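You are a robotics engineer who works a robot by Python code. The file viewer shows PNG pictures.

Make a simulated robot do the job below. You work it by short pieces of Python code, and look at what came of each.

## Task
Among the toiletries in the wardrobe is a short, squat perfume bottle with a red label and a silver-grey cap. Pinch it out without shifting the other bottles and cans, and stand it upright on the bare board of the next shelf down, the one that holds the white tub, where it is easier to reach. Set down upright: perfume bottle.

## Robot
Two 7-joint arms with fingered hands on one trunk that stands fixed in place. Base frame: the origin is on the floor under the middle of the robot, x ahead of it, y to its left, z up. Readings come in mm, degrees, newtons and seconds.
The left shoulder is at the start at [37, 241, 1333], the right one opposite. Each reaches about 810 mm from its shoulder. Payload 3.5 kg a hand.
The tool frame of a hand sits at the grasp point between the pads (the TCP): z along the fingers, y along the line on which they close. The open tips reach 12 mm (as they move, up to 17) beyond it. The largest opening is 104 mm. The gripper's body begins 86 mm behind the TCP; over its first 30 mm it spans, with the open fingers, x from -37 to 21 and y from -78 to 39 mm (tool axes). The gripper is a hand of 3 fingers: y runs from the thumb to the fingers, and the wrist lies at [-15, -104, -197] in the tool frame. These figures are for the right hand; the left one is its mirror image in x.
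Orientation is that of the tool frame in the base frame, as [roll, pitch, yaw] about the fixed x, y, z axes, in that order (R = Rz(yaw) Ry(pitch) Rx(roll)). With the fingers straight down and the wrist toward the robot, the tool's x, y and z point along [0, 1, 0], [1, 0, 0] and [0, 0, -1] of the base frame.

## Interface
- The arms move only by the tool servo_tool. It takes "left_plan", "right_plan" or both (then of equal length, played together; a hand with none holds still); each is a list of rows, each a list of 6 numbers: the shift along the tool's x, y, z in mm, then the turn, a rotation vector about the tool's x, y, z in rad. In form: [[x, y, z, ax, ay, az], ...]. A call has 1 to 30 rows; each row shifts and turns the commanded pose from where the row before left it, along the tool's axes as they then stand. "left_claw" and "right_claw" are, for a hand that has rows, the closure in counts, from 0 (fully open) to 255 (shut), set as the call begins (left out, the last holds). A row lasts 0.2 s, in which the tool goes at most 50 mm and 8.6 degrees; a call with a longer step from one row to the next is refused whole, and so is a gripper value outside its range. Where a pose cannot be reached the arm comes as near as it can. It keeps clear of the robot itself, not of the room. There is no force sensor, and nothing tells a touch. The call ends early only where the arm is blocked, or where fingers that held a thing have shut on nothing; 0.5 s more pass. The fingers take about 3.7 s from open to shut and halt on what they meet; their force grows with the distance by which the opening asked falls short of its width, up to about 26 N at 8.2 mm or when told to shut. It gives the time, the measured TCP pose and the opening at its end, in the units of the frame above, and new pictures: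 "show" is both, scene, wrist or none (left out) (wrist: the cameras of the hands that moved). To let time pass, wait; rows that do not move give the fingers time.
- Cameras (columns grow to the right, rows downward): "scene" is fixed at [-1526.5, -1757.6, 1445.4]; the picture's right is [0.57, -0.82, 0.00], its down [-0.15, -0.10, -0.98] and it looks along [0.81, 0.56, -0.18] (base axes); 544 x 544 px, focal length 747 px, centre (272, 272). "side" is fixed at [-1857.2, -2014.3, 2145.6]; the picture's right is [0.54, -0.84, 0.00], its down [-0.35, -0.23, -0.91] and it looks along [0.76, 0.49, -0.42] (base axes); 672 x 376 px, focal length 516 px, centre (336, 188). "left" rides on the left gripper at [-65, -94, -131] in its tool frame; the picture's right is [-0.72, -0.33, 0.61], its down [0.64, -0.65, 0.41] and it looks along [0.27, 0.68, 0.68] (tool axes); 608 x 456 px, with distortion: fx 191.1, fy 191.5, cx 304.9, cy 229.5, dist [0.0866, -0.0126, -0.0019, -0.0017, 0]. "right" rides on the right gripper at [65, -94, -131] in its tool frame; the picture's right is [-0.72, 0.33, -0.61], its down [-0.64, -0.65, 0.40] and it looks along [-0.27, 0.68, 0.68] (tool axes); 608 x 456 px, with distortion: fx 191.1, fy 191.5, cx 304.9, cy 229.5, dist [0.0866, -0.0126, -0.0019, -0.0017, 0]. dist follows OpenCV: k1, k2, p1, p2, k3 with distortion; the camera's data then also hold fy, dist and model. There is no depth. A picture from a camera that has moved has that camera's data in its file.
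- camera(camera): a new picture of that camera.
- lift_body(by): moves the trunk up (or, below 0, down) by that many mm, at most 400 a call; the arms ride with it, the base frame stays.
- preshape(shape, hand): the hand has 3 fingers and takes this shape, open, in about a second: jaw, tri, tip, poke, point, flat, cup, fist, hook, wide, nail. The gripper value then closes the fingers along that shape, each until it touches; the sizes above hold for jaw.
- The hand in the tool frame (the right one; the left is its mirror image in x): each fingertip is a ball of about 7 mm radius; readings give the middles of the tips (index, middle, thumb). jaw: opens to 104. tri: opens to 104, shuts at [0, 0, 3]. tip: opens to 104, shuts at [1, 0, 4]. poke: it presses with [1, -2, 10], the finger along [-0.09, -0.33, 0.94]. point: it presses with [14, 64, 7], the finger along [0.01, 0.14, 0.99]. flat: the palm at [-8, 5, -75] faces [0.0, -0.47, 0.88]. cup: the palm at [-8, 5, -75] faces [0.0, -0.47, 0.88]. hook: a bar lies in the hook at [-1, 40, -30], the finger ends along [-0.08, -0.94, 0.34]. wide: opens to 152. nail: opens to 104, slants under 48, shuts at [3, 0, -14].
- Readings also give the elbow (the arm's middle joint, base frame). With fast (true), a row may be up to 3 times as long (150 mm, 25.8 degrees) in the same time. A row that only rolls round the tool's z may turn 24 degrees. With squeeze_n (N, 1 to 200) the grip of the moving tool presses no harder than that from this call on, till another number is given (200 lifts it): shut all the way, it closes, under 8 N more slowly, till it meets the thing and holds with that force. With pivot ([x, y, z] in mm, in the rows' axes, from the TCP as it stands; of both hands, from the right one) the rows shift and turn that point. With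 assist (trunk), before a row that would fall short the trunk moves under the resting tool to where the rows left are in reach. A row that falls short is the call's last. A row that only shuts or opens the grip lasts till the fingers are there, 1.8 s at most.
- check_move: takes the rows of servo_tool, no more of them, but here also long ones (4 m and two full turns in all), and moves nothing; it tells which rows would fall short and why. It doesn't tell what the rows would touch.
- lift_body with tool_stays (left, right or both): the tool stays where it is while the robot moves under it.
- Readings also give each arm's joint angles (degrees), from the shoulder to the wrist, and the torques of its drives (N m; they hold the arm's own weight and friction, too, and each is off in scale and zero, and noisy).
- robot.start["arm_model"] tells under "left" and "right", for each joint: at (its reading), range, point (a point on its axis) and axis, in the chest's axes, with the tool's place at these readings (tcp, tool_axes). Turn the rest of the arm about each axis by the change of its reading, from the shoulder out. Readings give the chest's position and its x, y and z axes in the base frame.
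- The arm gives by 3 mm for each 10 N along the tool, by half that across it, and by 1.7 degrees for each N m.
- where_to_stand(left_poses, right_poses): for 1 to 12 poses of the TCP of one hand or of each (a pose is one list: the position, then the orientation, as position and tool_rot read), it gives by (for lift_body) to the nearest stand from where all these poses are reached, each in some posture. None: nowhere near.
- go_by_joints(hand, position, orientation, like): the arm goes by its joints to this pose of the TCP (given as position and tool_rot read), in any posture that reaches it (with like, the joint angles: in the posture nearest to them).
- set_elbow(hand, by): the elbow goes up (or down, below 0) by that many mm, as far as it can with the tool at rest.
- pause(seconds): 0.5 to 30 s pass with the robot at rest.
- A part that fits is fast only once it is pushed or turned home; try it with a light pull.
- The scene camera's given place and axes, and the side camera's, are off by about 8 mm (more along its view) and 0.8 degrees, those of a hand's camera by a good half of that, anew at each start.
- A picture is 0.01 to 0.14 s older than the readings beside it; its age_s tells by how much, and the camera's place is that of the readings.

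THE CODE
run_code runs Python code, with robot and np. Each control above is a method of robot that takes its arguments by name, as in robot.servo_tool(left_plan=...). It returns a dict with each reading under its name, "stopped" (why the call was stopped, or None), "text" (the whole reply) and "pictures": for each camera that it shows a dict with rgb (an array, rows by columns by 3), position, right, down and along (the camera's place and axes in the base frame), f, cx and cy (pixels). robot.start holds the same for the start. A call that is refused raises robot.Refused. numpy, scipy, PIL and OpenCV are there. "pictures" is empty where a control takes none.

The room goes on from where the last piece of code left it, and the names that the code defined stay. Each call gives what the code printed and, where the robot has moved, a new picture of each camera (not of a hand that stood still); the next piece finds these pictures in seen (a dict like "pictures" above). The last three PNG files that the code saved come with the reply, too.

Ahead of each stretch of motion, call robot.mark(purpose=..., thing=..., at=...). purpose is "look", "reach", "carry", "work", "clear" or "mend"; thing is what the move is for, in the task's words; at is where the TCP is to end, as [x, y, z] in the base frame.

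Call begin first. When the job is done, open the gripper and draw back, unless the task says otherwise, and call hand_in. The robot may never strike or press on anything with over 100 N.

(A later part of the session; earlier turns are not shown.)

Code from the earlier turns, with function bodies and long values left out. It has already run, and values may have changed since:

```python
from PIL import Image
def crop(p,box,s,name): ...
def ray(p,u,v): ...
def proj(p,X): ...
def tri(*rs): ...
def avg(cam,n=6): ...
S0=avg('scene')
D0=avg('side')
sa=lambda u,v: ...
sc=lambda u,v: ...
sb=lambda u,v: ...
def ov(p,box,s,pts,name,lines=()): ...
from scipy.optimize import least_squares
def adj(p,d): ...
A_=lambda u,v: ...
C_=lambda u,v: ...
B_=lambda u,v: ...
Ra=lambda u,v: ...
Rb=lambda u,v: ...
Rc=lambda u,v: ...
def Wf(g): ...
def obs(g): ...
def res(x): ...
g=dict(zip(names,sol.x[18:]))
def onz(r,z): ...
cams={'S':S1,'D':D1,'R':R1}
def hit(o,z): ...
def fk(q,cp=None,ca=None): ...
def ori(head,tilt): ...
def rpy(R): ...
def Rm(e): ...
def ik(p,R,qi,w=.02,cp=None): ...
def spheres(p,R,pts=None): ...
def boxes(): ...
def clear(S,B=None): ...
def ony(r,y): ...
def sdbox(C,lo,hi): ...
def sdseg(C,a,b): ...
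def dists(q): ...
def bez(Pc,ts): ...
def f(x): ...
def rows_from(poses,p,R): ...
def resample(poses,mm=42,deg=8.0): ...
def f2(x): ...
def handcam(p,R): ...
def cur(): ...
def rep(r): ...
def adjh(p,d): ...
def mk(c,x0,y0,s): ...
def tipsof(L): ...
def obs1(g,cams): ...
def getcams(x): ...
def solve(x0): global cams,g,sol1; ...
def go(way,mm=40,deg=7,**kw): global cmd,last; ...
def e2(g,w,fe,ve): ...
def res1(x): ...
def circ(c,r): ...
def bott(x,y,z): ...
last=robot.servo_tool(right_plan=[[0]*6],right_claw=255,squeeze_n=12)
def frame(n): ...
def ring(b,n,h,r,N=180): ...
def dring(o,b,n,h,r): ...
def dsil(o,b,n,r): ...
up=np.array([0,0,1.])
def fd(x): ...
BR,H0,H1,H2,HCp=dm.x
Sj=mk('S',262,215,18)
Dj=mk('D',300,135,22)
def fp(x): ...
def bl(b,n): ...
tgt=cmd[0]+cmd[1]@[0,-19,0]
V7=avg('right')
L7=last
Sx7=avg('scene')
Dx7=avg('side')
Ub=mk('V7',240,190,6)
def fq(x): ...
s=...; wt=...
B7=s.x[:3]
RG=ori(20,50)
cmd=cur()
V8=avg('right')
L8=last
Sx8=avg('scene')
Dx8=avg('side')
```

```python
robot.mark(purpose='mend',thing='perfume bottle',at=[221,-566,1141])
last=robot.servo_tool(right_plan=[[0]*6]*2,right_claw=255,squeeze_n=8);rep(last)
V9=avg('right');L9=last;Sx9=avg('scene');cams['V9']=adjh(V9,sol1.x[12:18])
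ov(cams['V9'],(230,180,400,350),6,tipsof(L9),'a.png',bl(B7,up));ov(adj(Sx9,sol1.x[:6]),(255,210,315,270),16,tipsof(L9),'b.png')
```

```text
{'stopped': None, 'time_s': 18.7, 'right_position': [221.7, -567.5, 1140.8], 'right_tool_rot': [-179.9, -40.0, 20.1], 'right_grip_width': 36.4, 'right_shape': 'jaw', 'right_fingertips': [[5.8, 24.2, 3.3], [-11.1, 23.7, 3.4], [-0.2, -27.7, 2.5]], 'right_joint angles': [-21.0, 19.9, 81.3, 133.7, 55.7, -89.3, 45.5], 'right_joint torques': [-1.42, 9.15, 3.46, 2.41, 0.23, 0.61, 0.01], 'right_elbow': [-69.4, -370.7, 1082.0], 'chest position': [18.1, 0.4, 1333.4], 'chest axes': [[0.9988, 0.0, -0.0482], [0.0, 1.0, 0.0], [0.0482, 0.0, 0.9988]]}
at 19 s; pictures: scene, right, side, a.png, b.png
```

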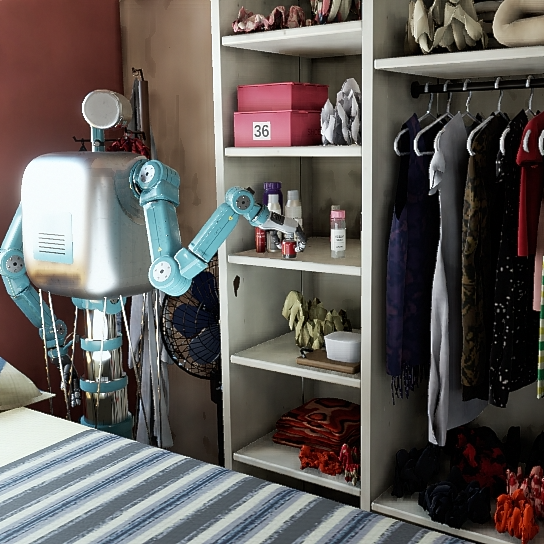

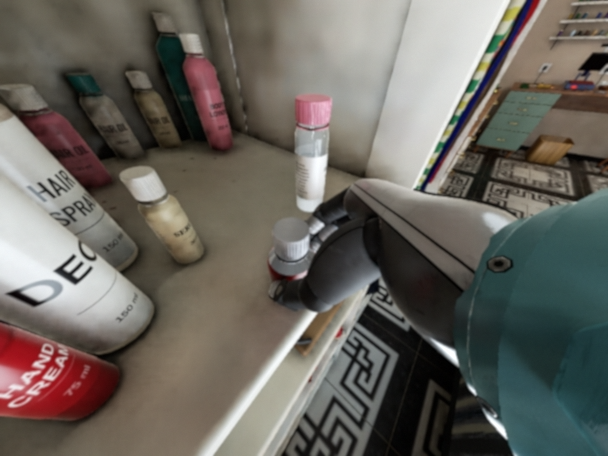

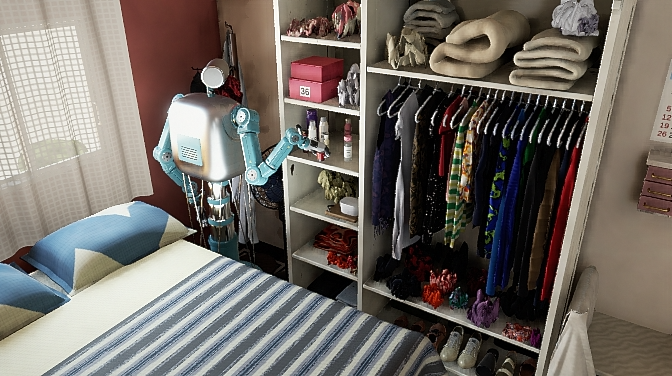

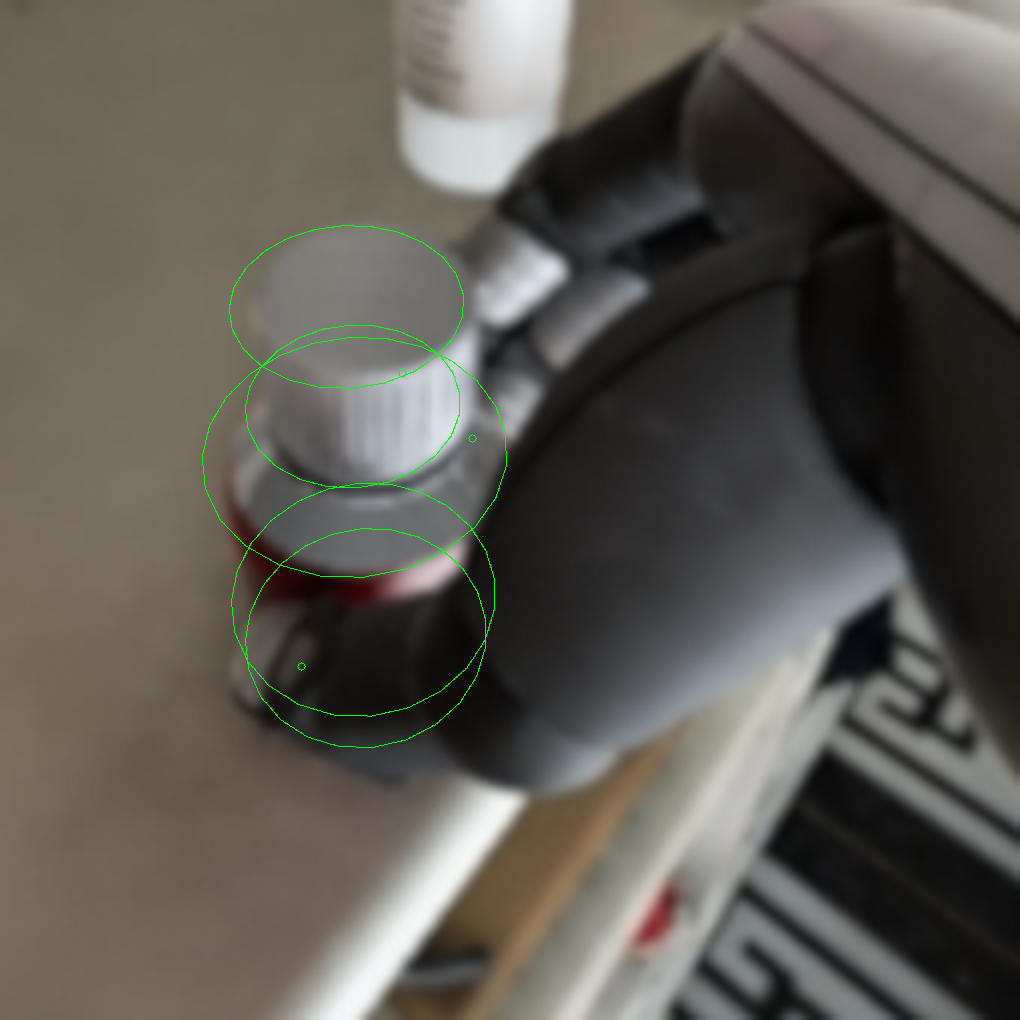

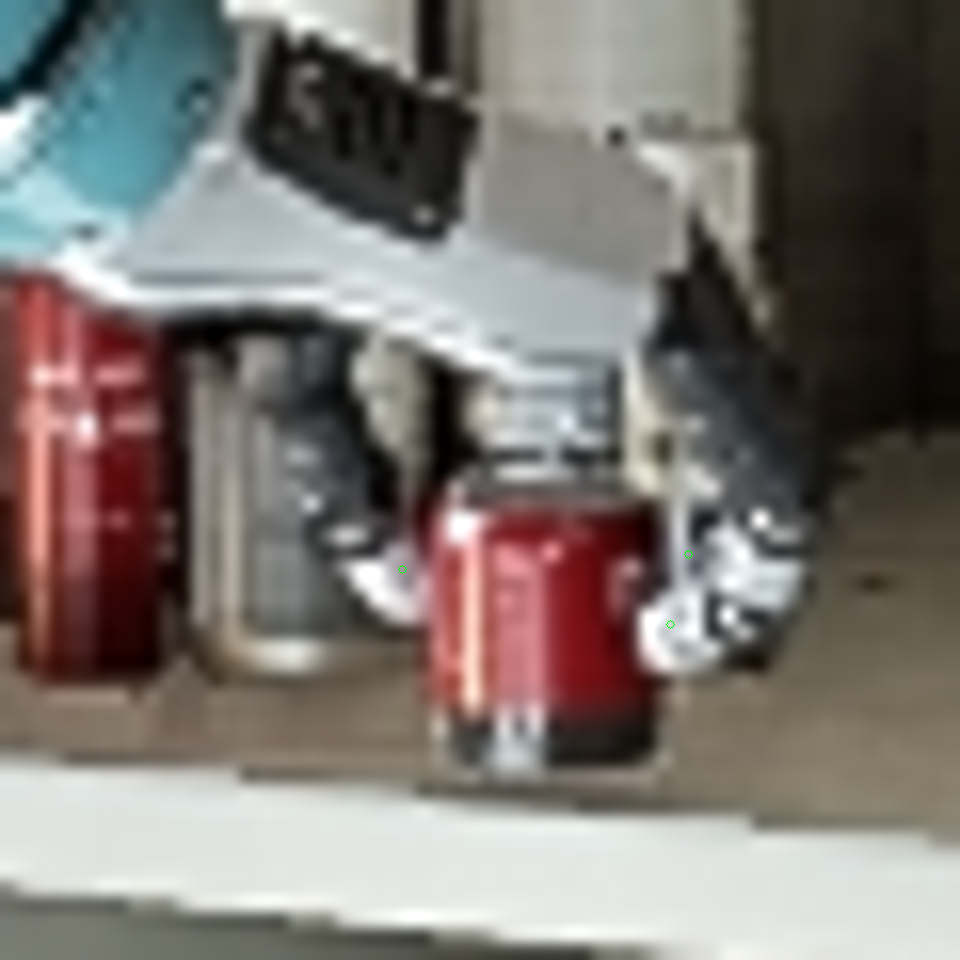

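```python
robot.mark(purpose='carry',thing='perfume bottle',at=[268,-495,825])
ps=[(cmd[0]+[0,0,h],RG) for h in(3,6,9,9,9,9)]
last=robot.servo_tool(right_plan=rows_from(ps,*cmd),show='wrist');cmd=ps[-1];rep(last)
V10=avg('right',3);L10=last;Sx10=avg('scene',3);cams['V10']=adjh(V10,sol1.x[12:18])
def side(ps,box,s,name):
    ims=[np.array(Image.fromarray(p['rgb']).crop(box).resize(((box[2]-box[0])*s,(box[3]-box[1])*s),Image.BICUBIC)) for p in ps];Image.fromarray(np.hstack(ims)).save(name)
side([V9,V10],(255,205,335,320),8,'a.png');side([Sx9,Sx10],(268,220,310,265),15,'b.png')
```

```text
{'stopped': None, 'time_s': 20.0, 'right_position': [221.2, -565.6, 1150.2], 'right_tool_rot': [-179.9, -40.0, 20.1], 'right_grip_width': 35.0, 'right_shape': 'jaw', 'right_fingertips': [[5.8, 24.2, 3.3], [-11.1, 23.7, 3.4], [-0.2, -27.7, 2.5]], 'right_joint angles': [-21.2, 21.2, 82.4, 134.3, 56.7, -90.7, 46.7], 'right_joint torques': [-1.22, 8.76, 3.57, 2.28, 0.21, 0.73, 0.01], 'right_elbow': [-70.4, -377.1, 1080.3], 'chest position': [18.0, 0.4, 1333.4], 'chest axes': [[0.9988, 0.0, -0.0482], [0.0, 1.0, 0.0], [0.0482, 0.0, 0.9988]]}
at 20 s; pictures: scene, right, side, a.png, b.png
```

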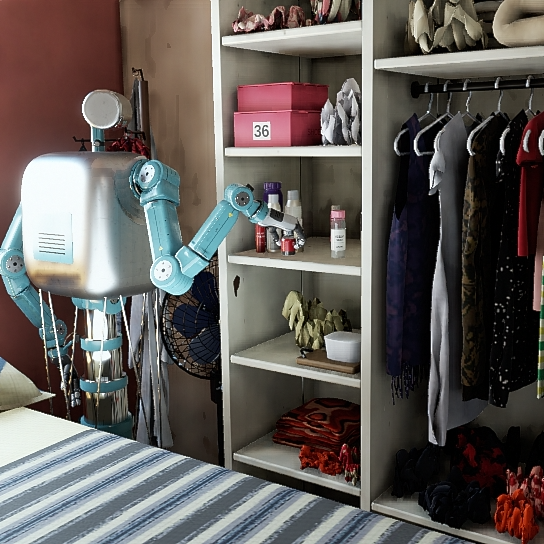

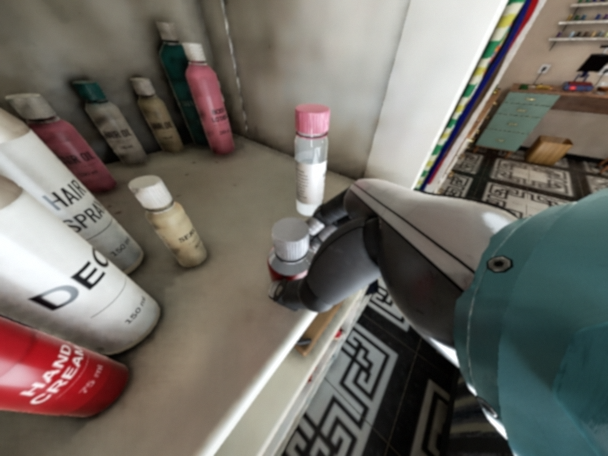

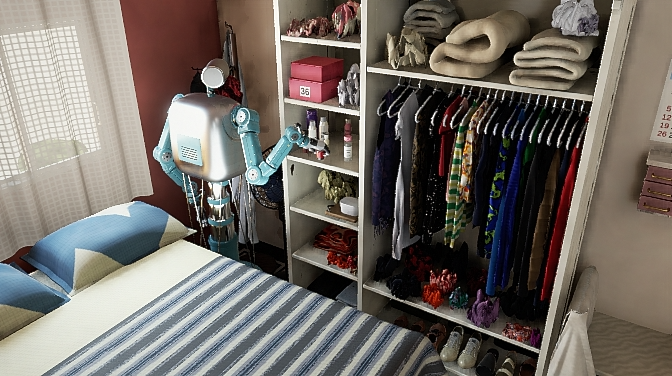

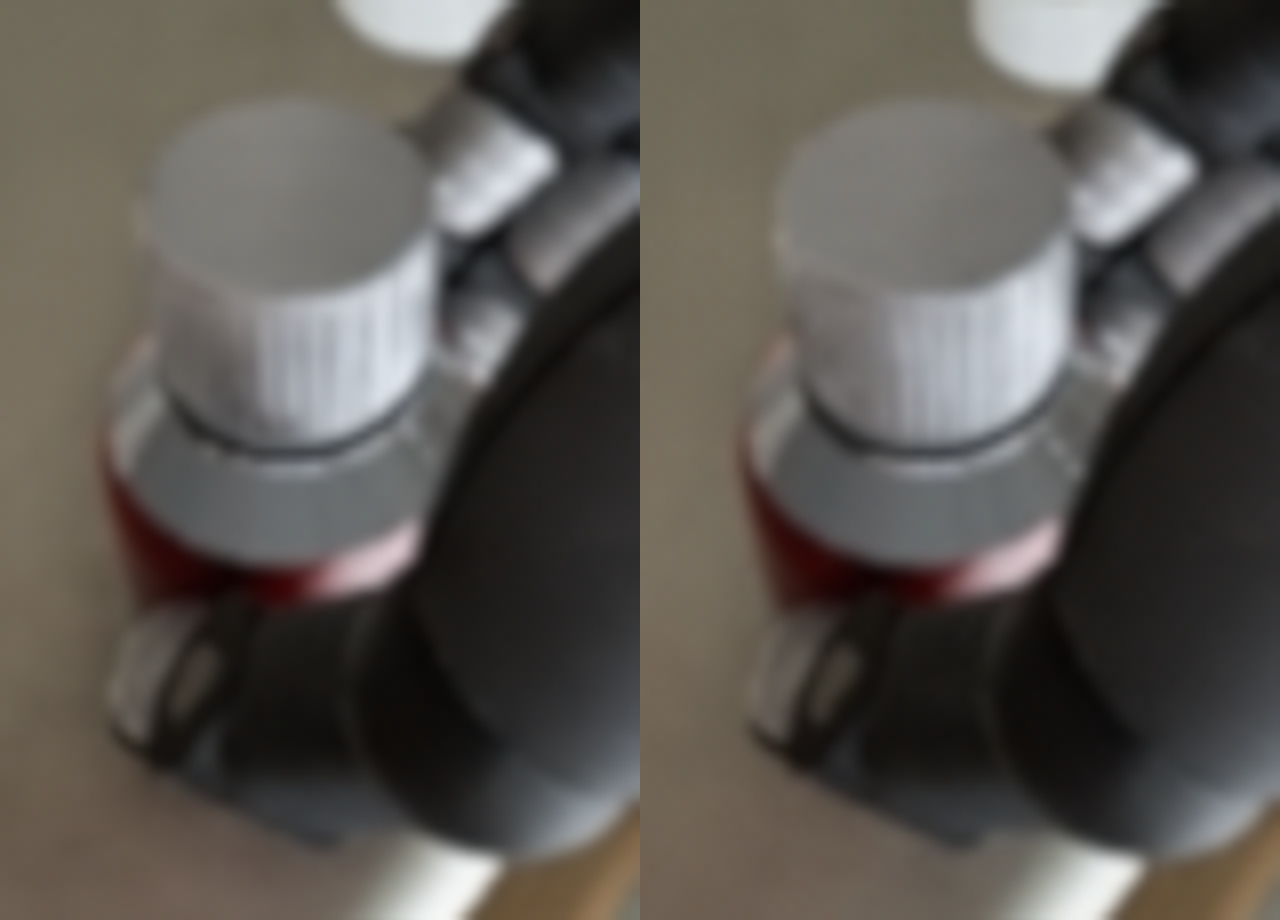

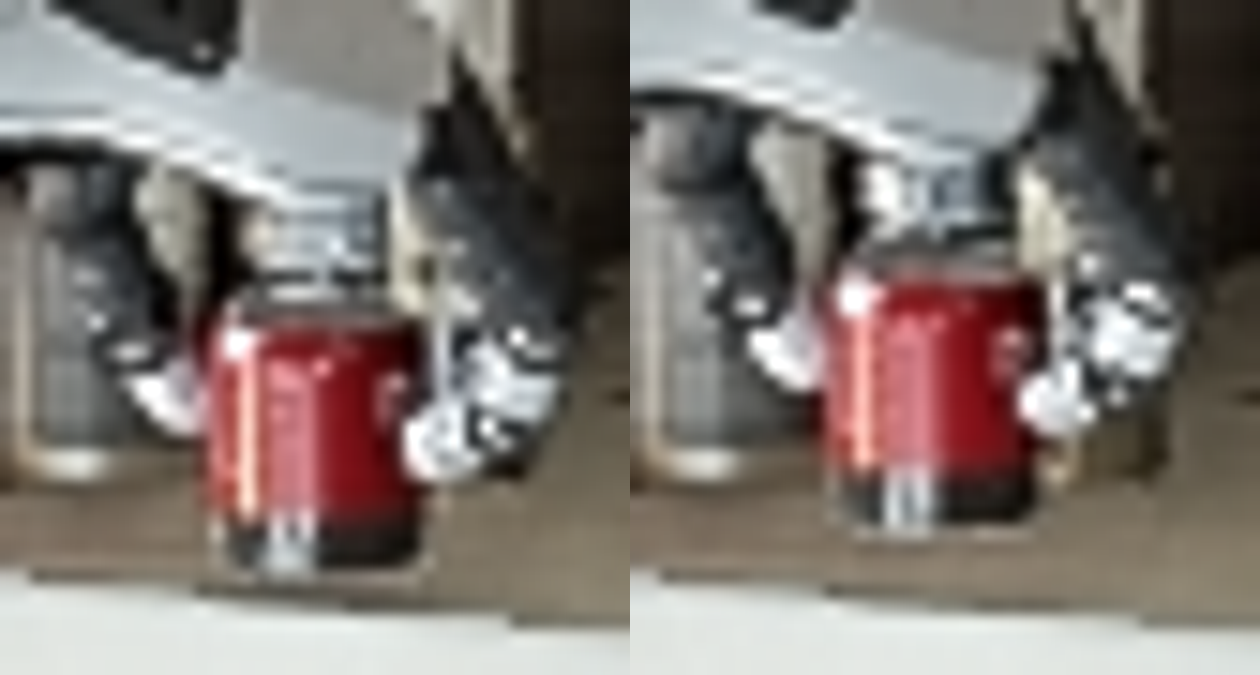

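```python
from scipy.interpolate import BSpline
def smooth(ctrl,n):
    ctrl=np.array(ctrl,float);k=min(3,len(ctrl)-1);t=np.r_[[0]*k,np.linspace(0,1,len(ctrl)-k+1),[1]*k]
    X=BSpline(t,ctrl,k)(np.linspace(0,1,400));s=np.r_[0,np.cumsum(np.linalg.norm(np.diff(X,axis=0),axis=1))]
    u=(1-np.cos(np.linspace(0,np.pi,n+1)[1:]))/2*.8+.2*np.linspace(0,1,n+1)[1:]
    return np.array([np.interp(u*s[-1],s,X[:,i]) for i in range(3)]).T
X=smooth([cmd[0],[205,-565,1166],[140,-562,1172],[132,-555,1120],[132,-535,980],[140,-520,885],[210,-509,862],[255,-505,857],[265,-504,843]],26)
ps=[(x,RG) for x in X]
worst=min(min(clear(spheres(p,R)),clear([(p+[3,3,h],22) for h in(-20,0,25)])) for p,R in ps)
print(X,worst,np.linalg.norm(np.diff(X,axis=0),axis=1).max())
chk=robot.check_move(right_plan=rows_from(ps,*cmd))['text'];print(chk)
if chk.startswith('every') and worst[0]>=3:
    last=robot.servo_tool(right_plan=rows_from(ps,*cmd));cmd=ps[-1];rep(last)
    V11=avg('right',4);L11=last;Sx11=avg('scene',4);Dx11=avg('side',4);cams['V11']=adjh(V11,sol1.x[12:18])
    side([V10,V11],(255,205,335,320),8,'a.png');crop(V11,(0,0,608,456),2,'c.png')
    d=np.array(L11['right_position'])-L9['right_position'];bb=B7+d
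    ov(adj(Sx11,sol1.x[:6]),(225,280,325,380),10,[],'b.png',circ([bb[0],bb[1],g['z1']],21))
```

```text
[[ 217.1 -564.6 1154.2]
 [ 210.3 -564.6 1158.3]
 [ 200.5 -564.4 1162.1]
 [ 187.6 -563.9 1164.9]
 [ 172.  -563.  1165.4]
 [ 154.6 -561.5 1161.7]
 [ 140.3 -559.  1148.4]
 [ 134.9 -556.  1127.5]
 [ 133.3 -552.7 1104.3]
 [ 132.6 -549.2 1079.8]
 [ 132.3 -545.6 1054.2]
 [ 132.4 -541.8 1028. ]
 [ 132.9 -537.9 1001.5]
 [ 133.8 -534.   975. ]
 [ 135.7 -529.9  948.9]
 [ 139.6 -525.8  923.8]
 [ 148.  -521.5  900.9]
 [ 162.9 -517.3  883.5]
 [ 181.7 -513.8  872.9]
 [ 200.6 -511.   866.7]
 [ 218.  -508.8  862.8]
 [ 233.2 -507.1  859.5]
 [ 245.9 -505.9  855.9]
 [ 255.4 -504.9  851.5]
 [ 261.7 -504.3  846.8]
 [ 265.  -504.   843. ]] (9, 'z2', 0) 26.806050783801755
every row is in reach
right fingertips at the last pose, as now bent (base frame): [[280.0, -525.0, 843.0], [267.0, -530.0, 833.0], [257.0, -479.0, 840.0]]
{'stopped': None, 'time_s': 26.1, 'right_position': [265.4, -504.9, 841.4], 'right_tool_rot': [-179.9, -40.0, 20.1], 'right_grip_width': 35.0, 'right_shape': 'jaw', 'right_fingertips': [[6.0, 23.0, 4.5], [-10.9, 23.8, 4.5], [-0.2, -27.7, 2.5]], 'right_joint angles': [-25.9, 0.0, 43.9, 101.0, 42.2, -30.8, 26.0], 'right_joint torques': [-0.91, 5.39, 3.18, 3.92, 0.46, 0.67, 0.01], 'right_elbow': [-87.8, -260.1, 1058.2], 'chest position': [18.1, 0.2, 1333.1], 'chest axes': [[0.9988, 0.0, -0.0484], [0.0, 1.0, 0.0001], [0.0484, -0.0001, 0.9988]]}
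at 26 s; pictures: scene, right, side, a.png, c.png, b.png
```

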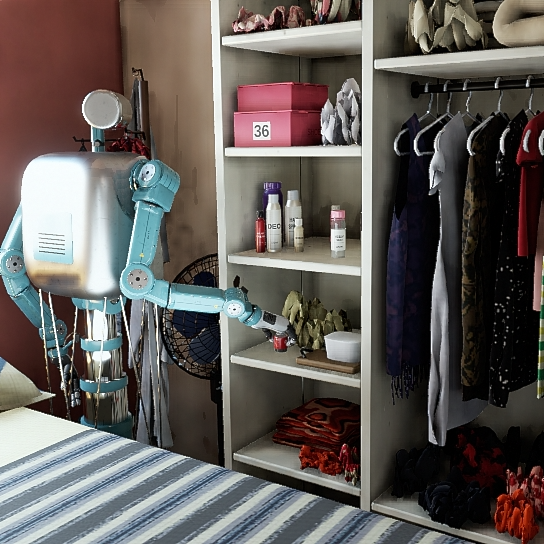

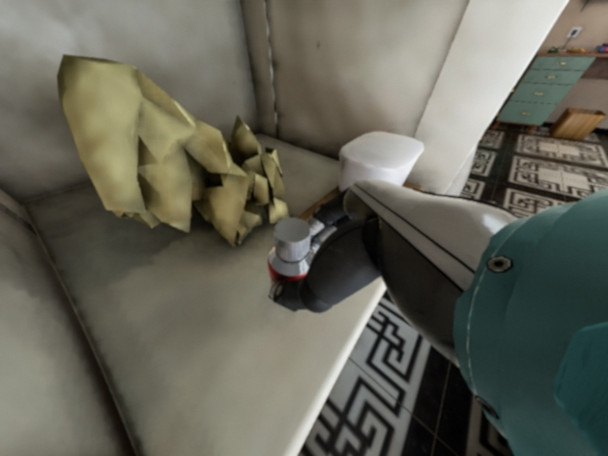

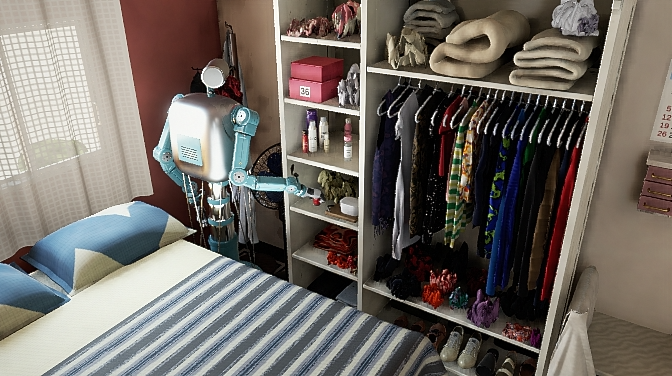

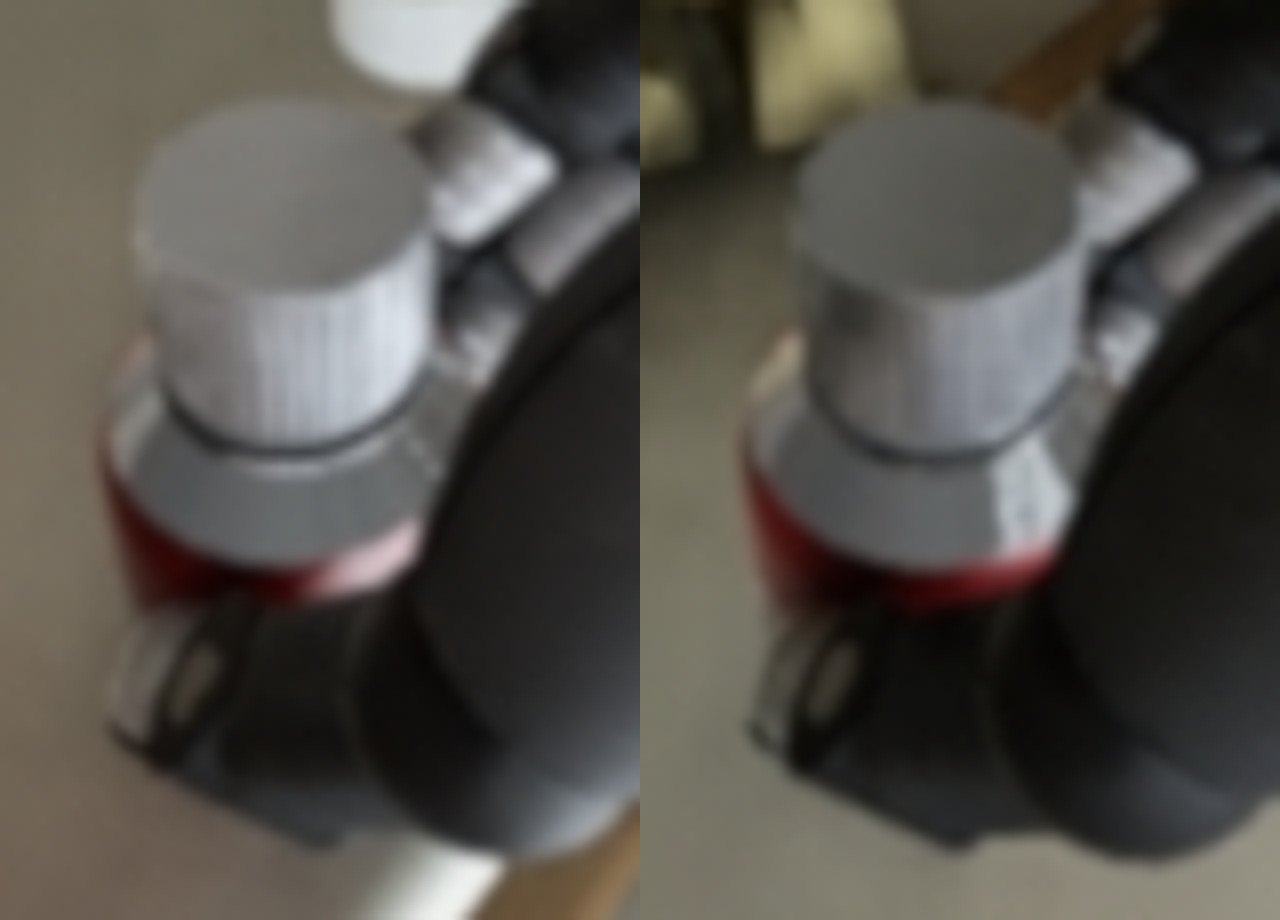

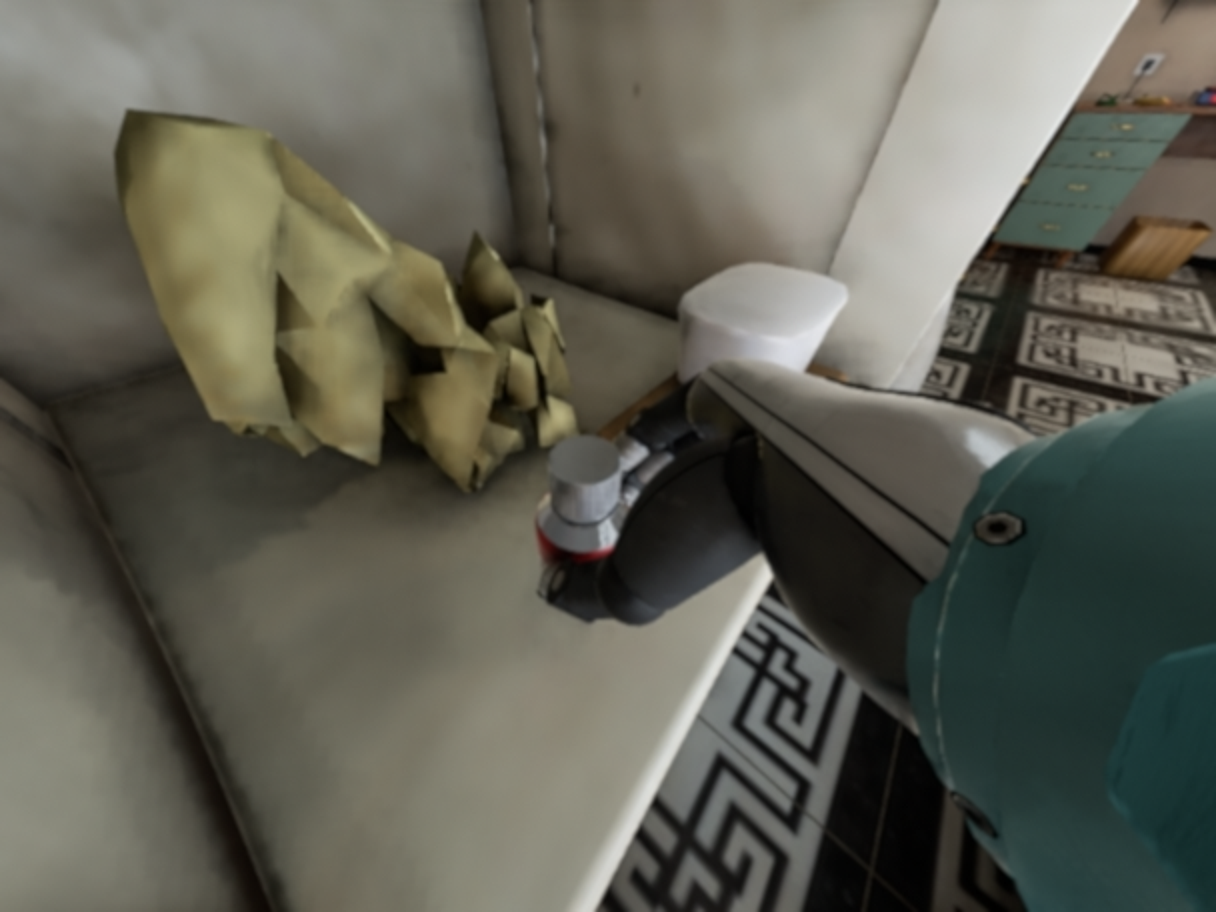

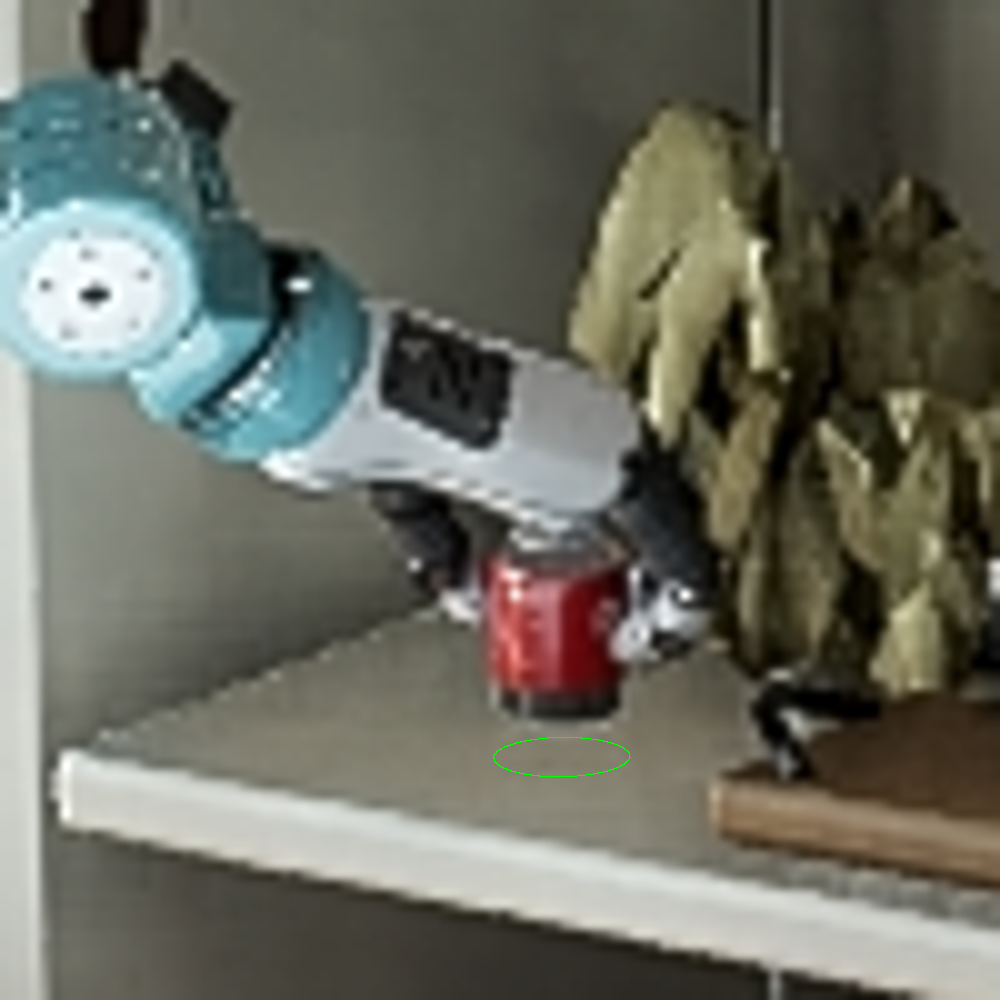

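```python
def onx(r,x): o,d=r;return o+d*(x-o[0])/d[0]
c=cams['V11']
print('left junction',[ony(ray(c,u/2,v/2),g['oy']) for u,v in((270,900),(190,710),(110,540))])
print('right junction',[ony(ray(c,u/2,v/2),g['oy']-g['W']) for u,v in((570,285),(670,318))])
def edge(p,v,u0,u1):
    row=p['rgb'][v,u0:u1].astype(float).mean(1);k=np.argmin(np.diff(row));return u0+k+1
for nm,p,vs in(('V9',V9,((450,195,225),(400,230,260))),('V11',V11,((450,285,312),(400,312,338),(340,345,368)))):
    print(nm,[onx(ray(cams[nm],edge(p,v,a,b),v+.5),g['ox']) for v,a,b in vs],cams[nm]['position'])
w=Wf(g);z=g['z1']
ov(c,(0,0,608,456),2,[],'a.png',[(w(0,0,z),w(0,-g['W'],z)),(w(0,0,z),w(g['Dp'],0,z)),(w(0,-g['W'],z),w(g['Dp'],-g['W'],z)),(w(g['Dp'],0,z),w(g['Dp'],-g['W'],z))])
z=g['z2']
ov(cams['V9'],(0,0,608,456),2,[],'b.png',[(w(0,0,z),w(0,-g['W'],z)),(w(0,-g['W'],z),w(g['Dp'],-g['W'],z)),(w(g['Dp'],0,z),w(g['Dp'],-g['W'],z))])
```

```text
left junction [array([ 273.8, -362.3,  788.6]), array([ 355.9, -362.3,  789.3]), array([ 485.4, -362.3,  789.2])]
right junction [array([ 579. , -819.1,  786.3]), array([ 417.2, -819.1,  788.9])]
V9 [array([ 194.7, -452.4, 1065.6]), array([ 194.7, -484.2, 1066.4])] [ 150.5 -491.1 1283.8]
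V11 [array([ 194.7, -429.2, 1104.5]), array([ 194.7, -412.2, 1097. ]), array([ 194.7, -375.3, 1117.1])] [ 193.4 -428.1  984.6]
at 26 s; pictures: a.png, b.png
```

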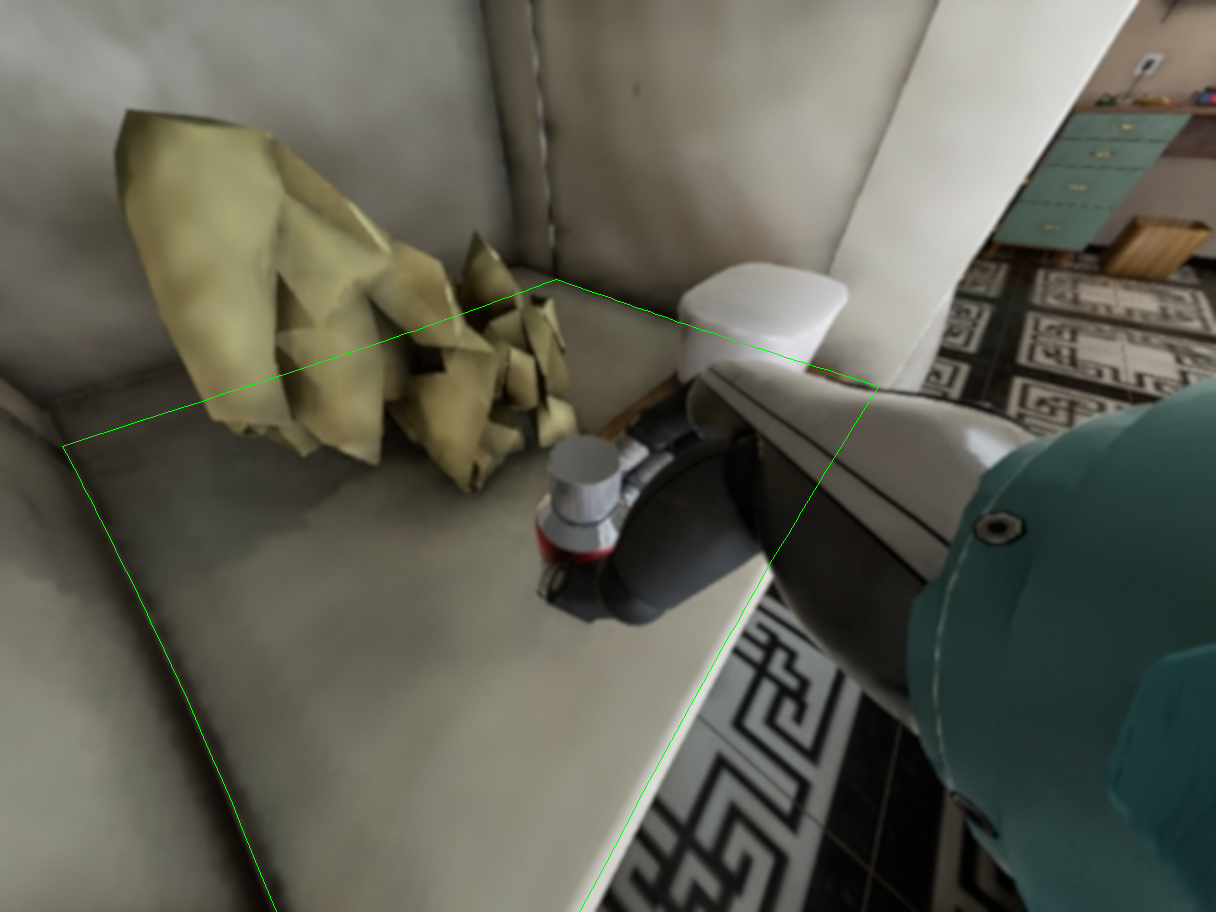

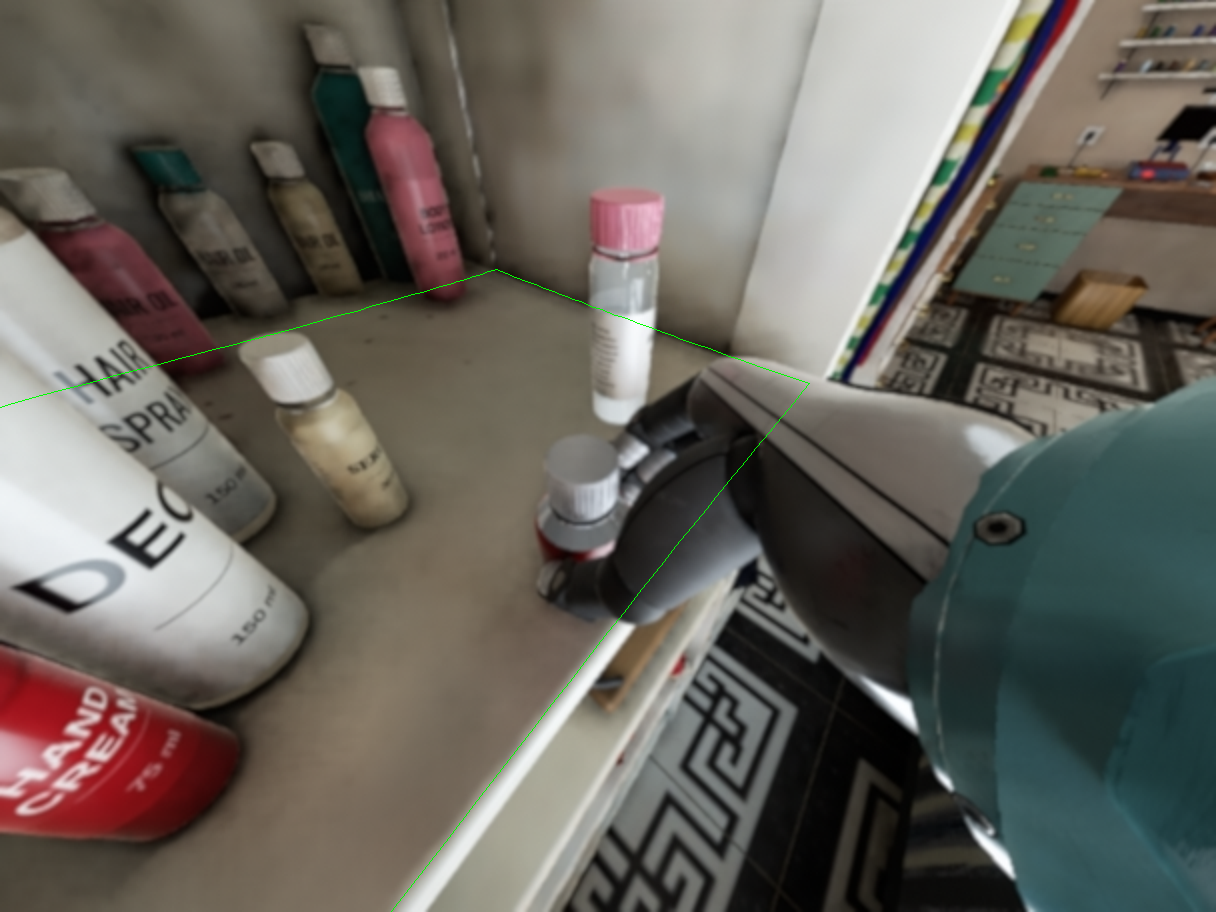

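```python
robot.mark(purpose='carry',thing='perfume bottle',at=[265,-504,824.5])
ps=[(cmd[0]-[0,0,h],RG) for h in(5,10,13.5,15.8,17.3)]
last=robot.servo_tool(right_plan=rows_from(ps,*cmd));cmd=ps[-1];rep(last)
V12=avg('right',4);L12=last;Sx12=avg('scene',4)
side([V11,V12],(255,205,335,320),8,'a.png')
ov(adj(Sx12,sol1.x[:6]),(250,310,310,370),16,[],'b.png',circ([bb[0],bb[1]+1.5,g['z1']],21))
```

```text
{'stopped': None, 'time_s': 27.3, 'right_position': [266.3, -505.6, 826.2], 'right_tool_rot': [179.9, -40.1, 20.1], 'right_grip_width': 35.0, 'right_shape': 'jaw', 'right_fingertips': [[6.0, 23.0, 4.5], [-10.9, 23.8, 4.5], [0.7, -26.9, 3.0]], 'right_joint angles': [-25.4, 1.1, 42.5, 97.1, 44.0, -27.5, 24.1], 'right_joint torques': [-2.18, 3.43, 2.02, 2.6, 0.1, 0.28, -0.09], 'right_elbow': [-87.2, -266.6, 1057.3], 'chest position': [17.9, 0.6, 1333.2], 'chest axes': [[0.9988, 0.0, -0.0482], [0.0, 1.0, -0.0002], [0.0482, 0.0002, 0.9988]]}
at 27 s; pictures: scene, right, side, a.png, b.png
```

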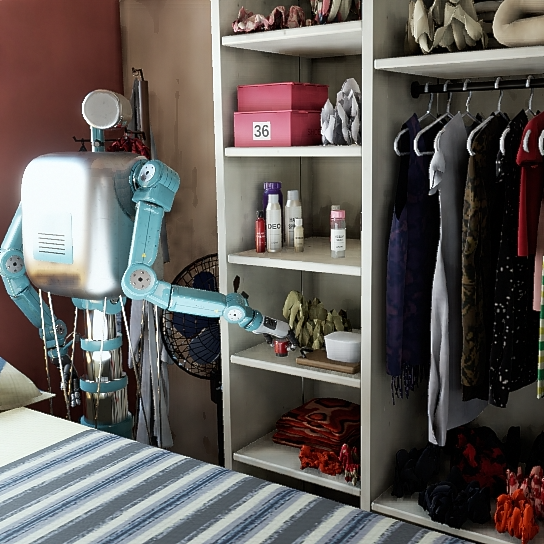

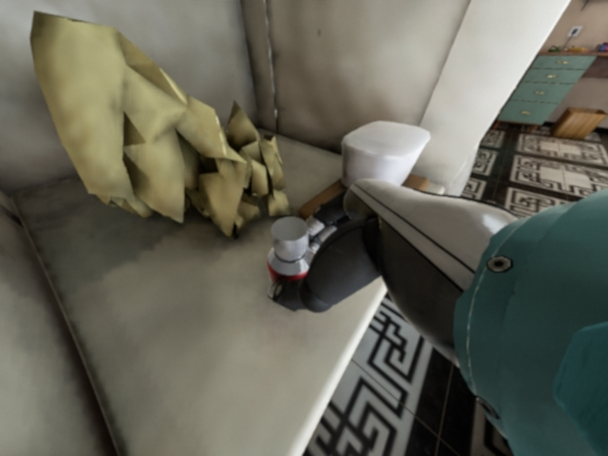

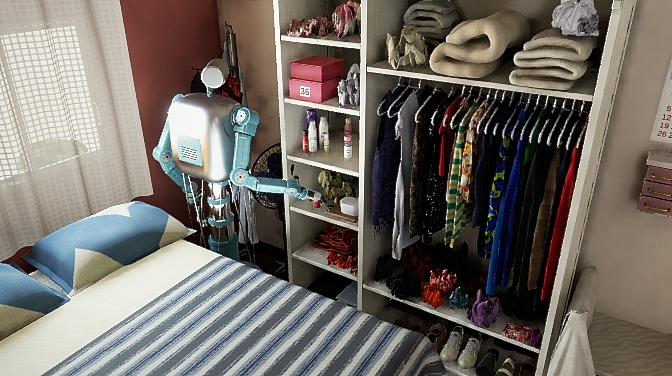

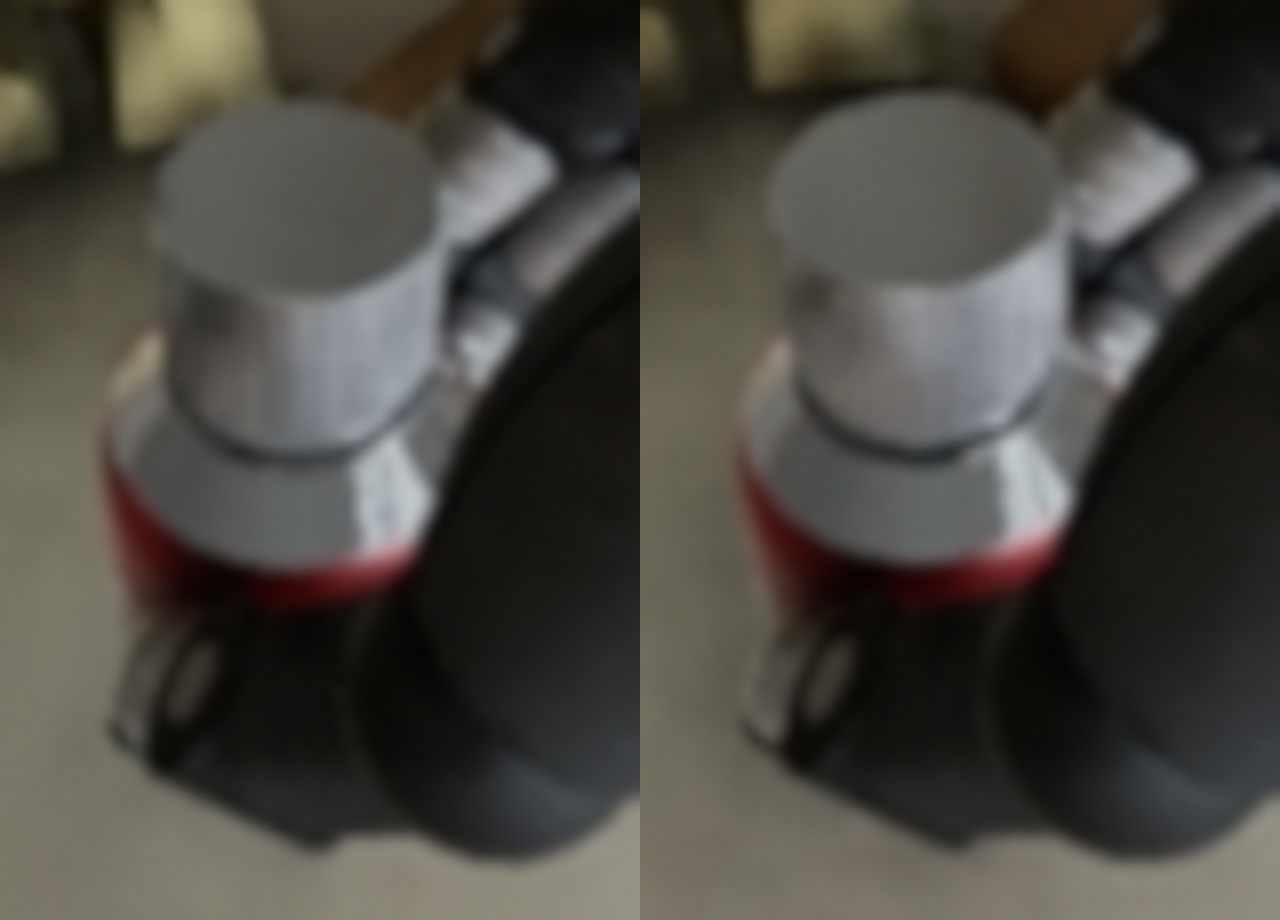

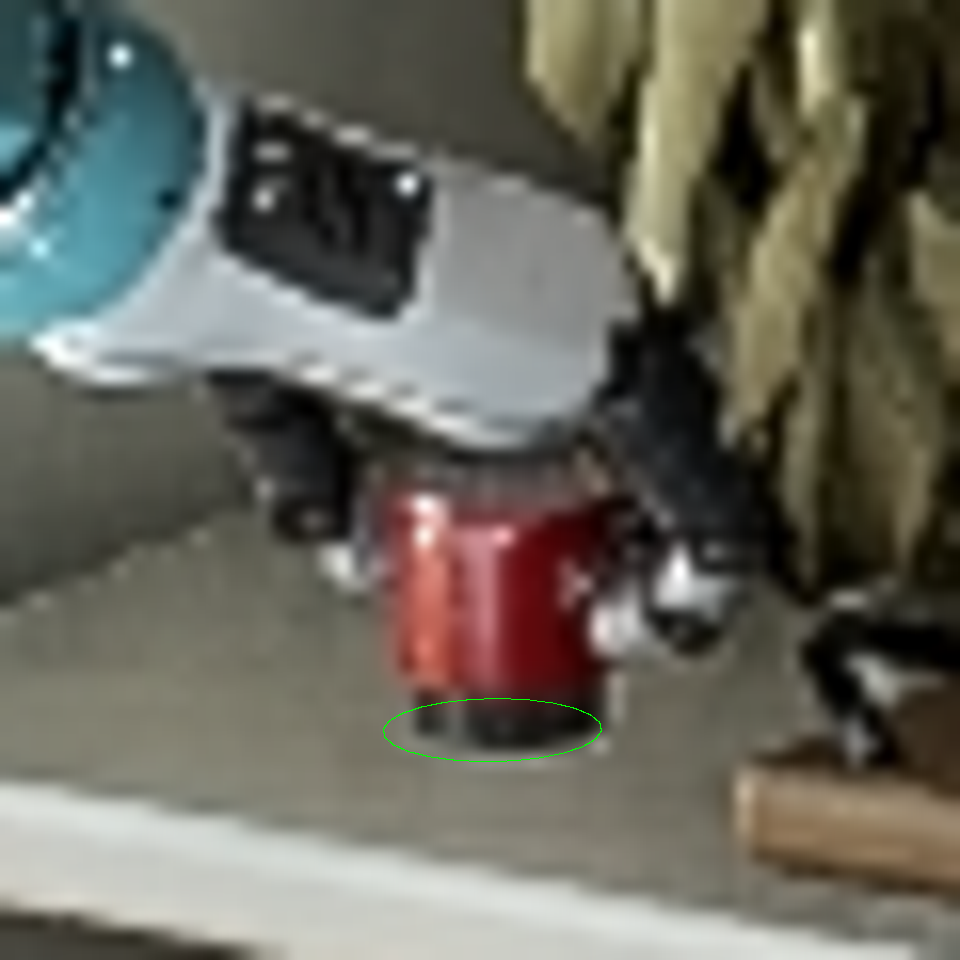

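```python
robot.mark(purpose='clear',thing='perfume bottle',at=[130,-553,900])
last=robot.servo_tool(right_plan=[[0]*6],right_claw=85);rep(last)
if last['right_grip_width']>62:
    p=cmd[0];h=np.array([np.cos(np.radians(20)),np.sin(np.radians(20)),0])
    X=smooth([p,p-25*h+[0,0,22],p-80*h+[0,0,55],p-144*h+[0,0,74]],9);ps=[(x,RG) for x in X]
    print(min(clear(spheres(p,R)[2:]) for p,R in ps))
    last=robot.servo_tool(right_plan=rows_from(ps,*cmd));cmd=ps[-1];rep(last)
V13=avg('right',4);Sx13=avg('scene');Dx13=avg('side')
side([S0,Sx13],(225,170,365,390),4,'a.png');side([D0,Dx13],(280,100,365,230),7,'b.png');crop(V13,(0,0,608,456),2,'c.png')
```

```text
{'stopped': None, 'time_s': 28.8, 'right_position': [266.8, -505.0, 826.0], 'right_tool_rot': [179.9, -40.0, 20.2], 'right_grip_width': 69.1, 'right_shape': 'jaw', 'right_fingertips': [[6.4, 41.4, 3.2], [-10.6, 41.0, 3.9], [0.1, -42.7, 2.9]], 'right_joint angles': [-25.3, 1.1, 42.4, 96.7, 44.1, -27.4, 24.0], 'right_joint torques': [-1.24, 4.92, 3.15, 3.8, 0.26, 0.6, 0.01], 'right_elbow': [-87.1, -266.2, 1055.3], 'chest position': [18.1, 0.3, 1333.1], 'chest axes': [[0.9988, 0.0, -0.0484], [0.0, 1.0, 0.0], [0.0484, 0.0, 0.9988]]}
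(32, 'z1', 0)
{'stopped': None, 'time_s': 31.0, 'right_position': [130.9, -554.2, 898.3], 'right_tool_rot': [179.8, -40.0, 20.3], 'right_grip_width': 69.2, 'right_shape': 'jaw', 'right_fingertips': [[6.4, 41.4, 3.2], [-10.6, 41.0, 3.9], [0.1, -42.7, 2.9]], 'right_joint angles': [-57.3, 12.1, 44.5, 104.5, 82.8, -17.5, 13.3], 'right_joint torques': [-5.94, 4.01, 6.21, 2.47, 0.37, 0.42, 0.01], 'right_elbow': [-202.8, -325.1, 1169.4], 'chest position': [19.0, -0.3, 1334.4], 'chest axes': [[0.9988, 0.0, -0.0481], [0.0, 1.0, 0.0], [0.0481, 0.0, 0.9988]]}
at 31 s; pictures: scene, right, side, a.png, b.png, c.png
```

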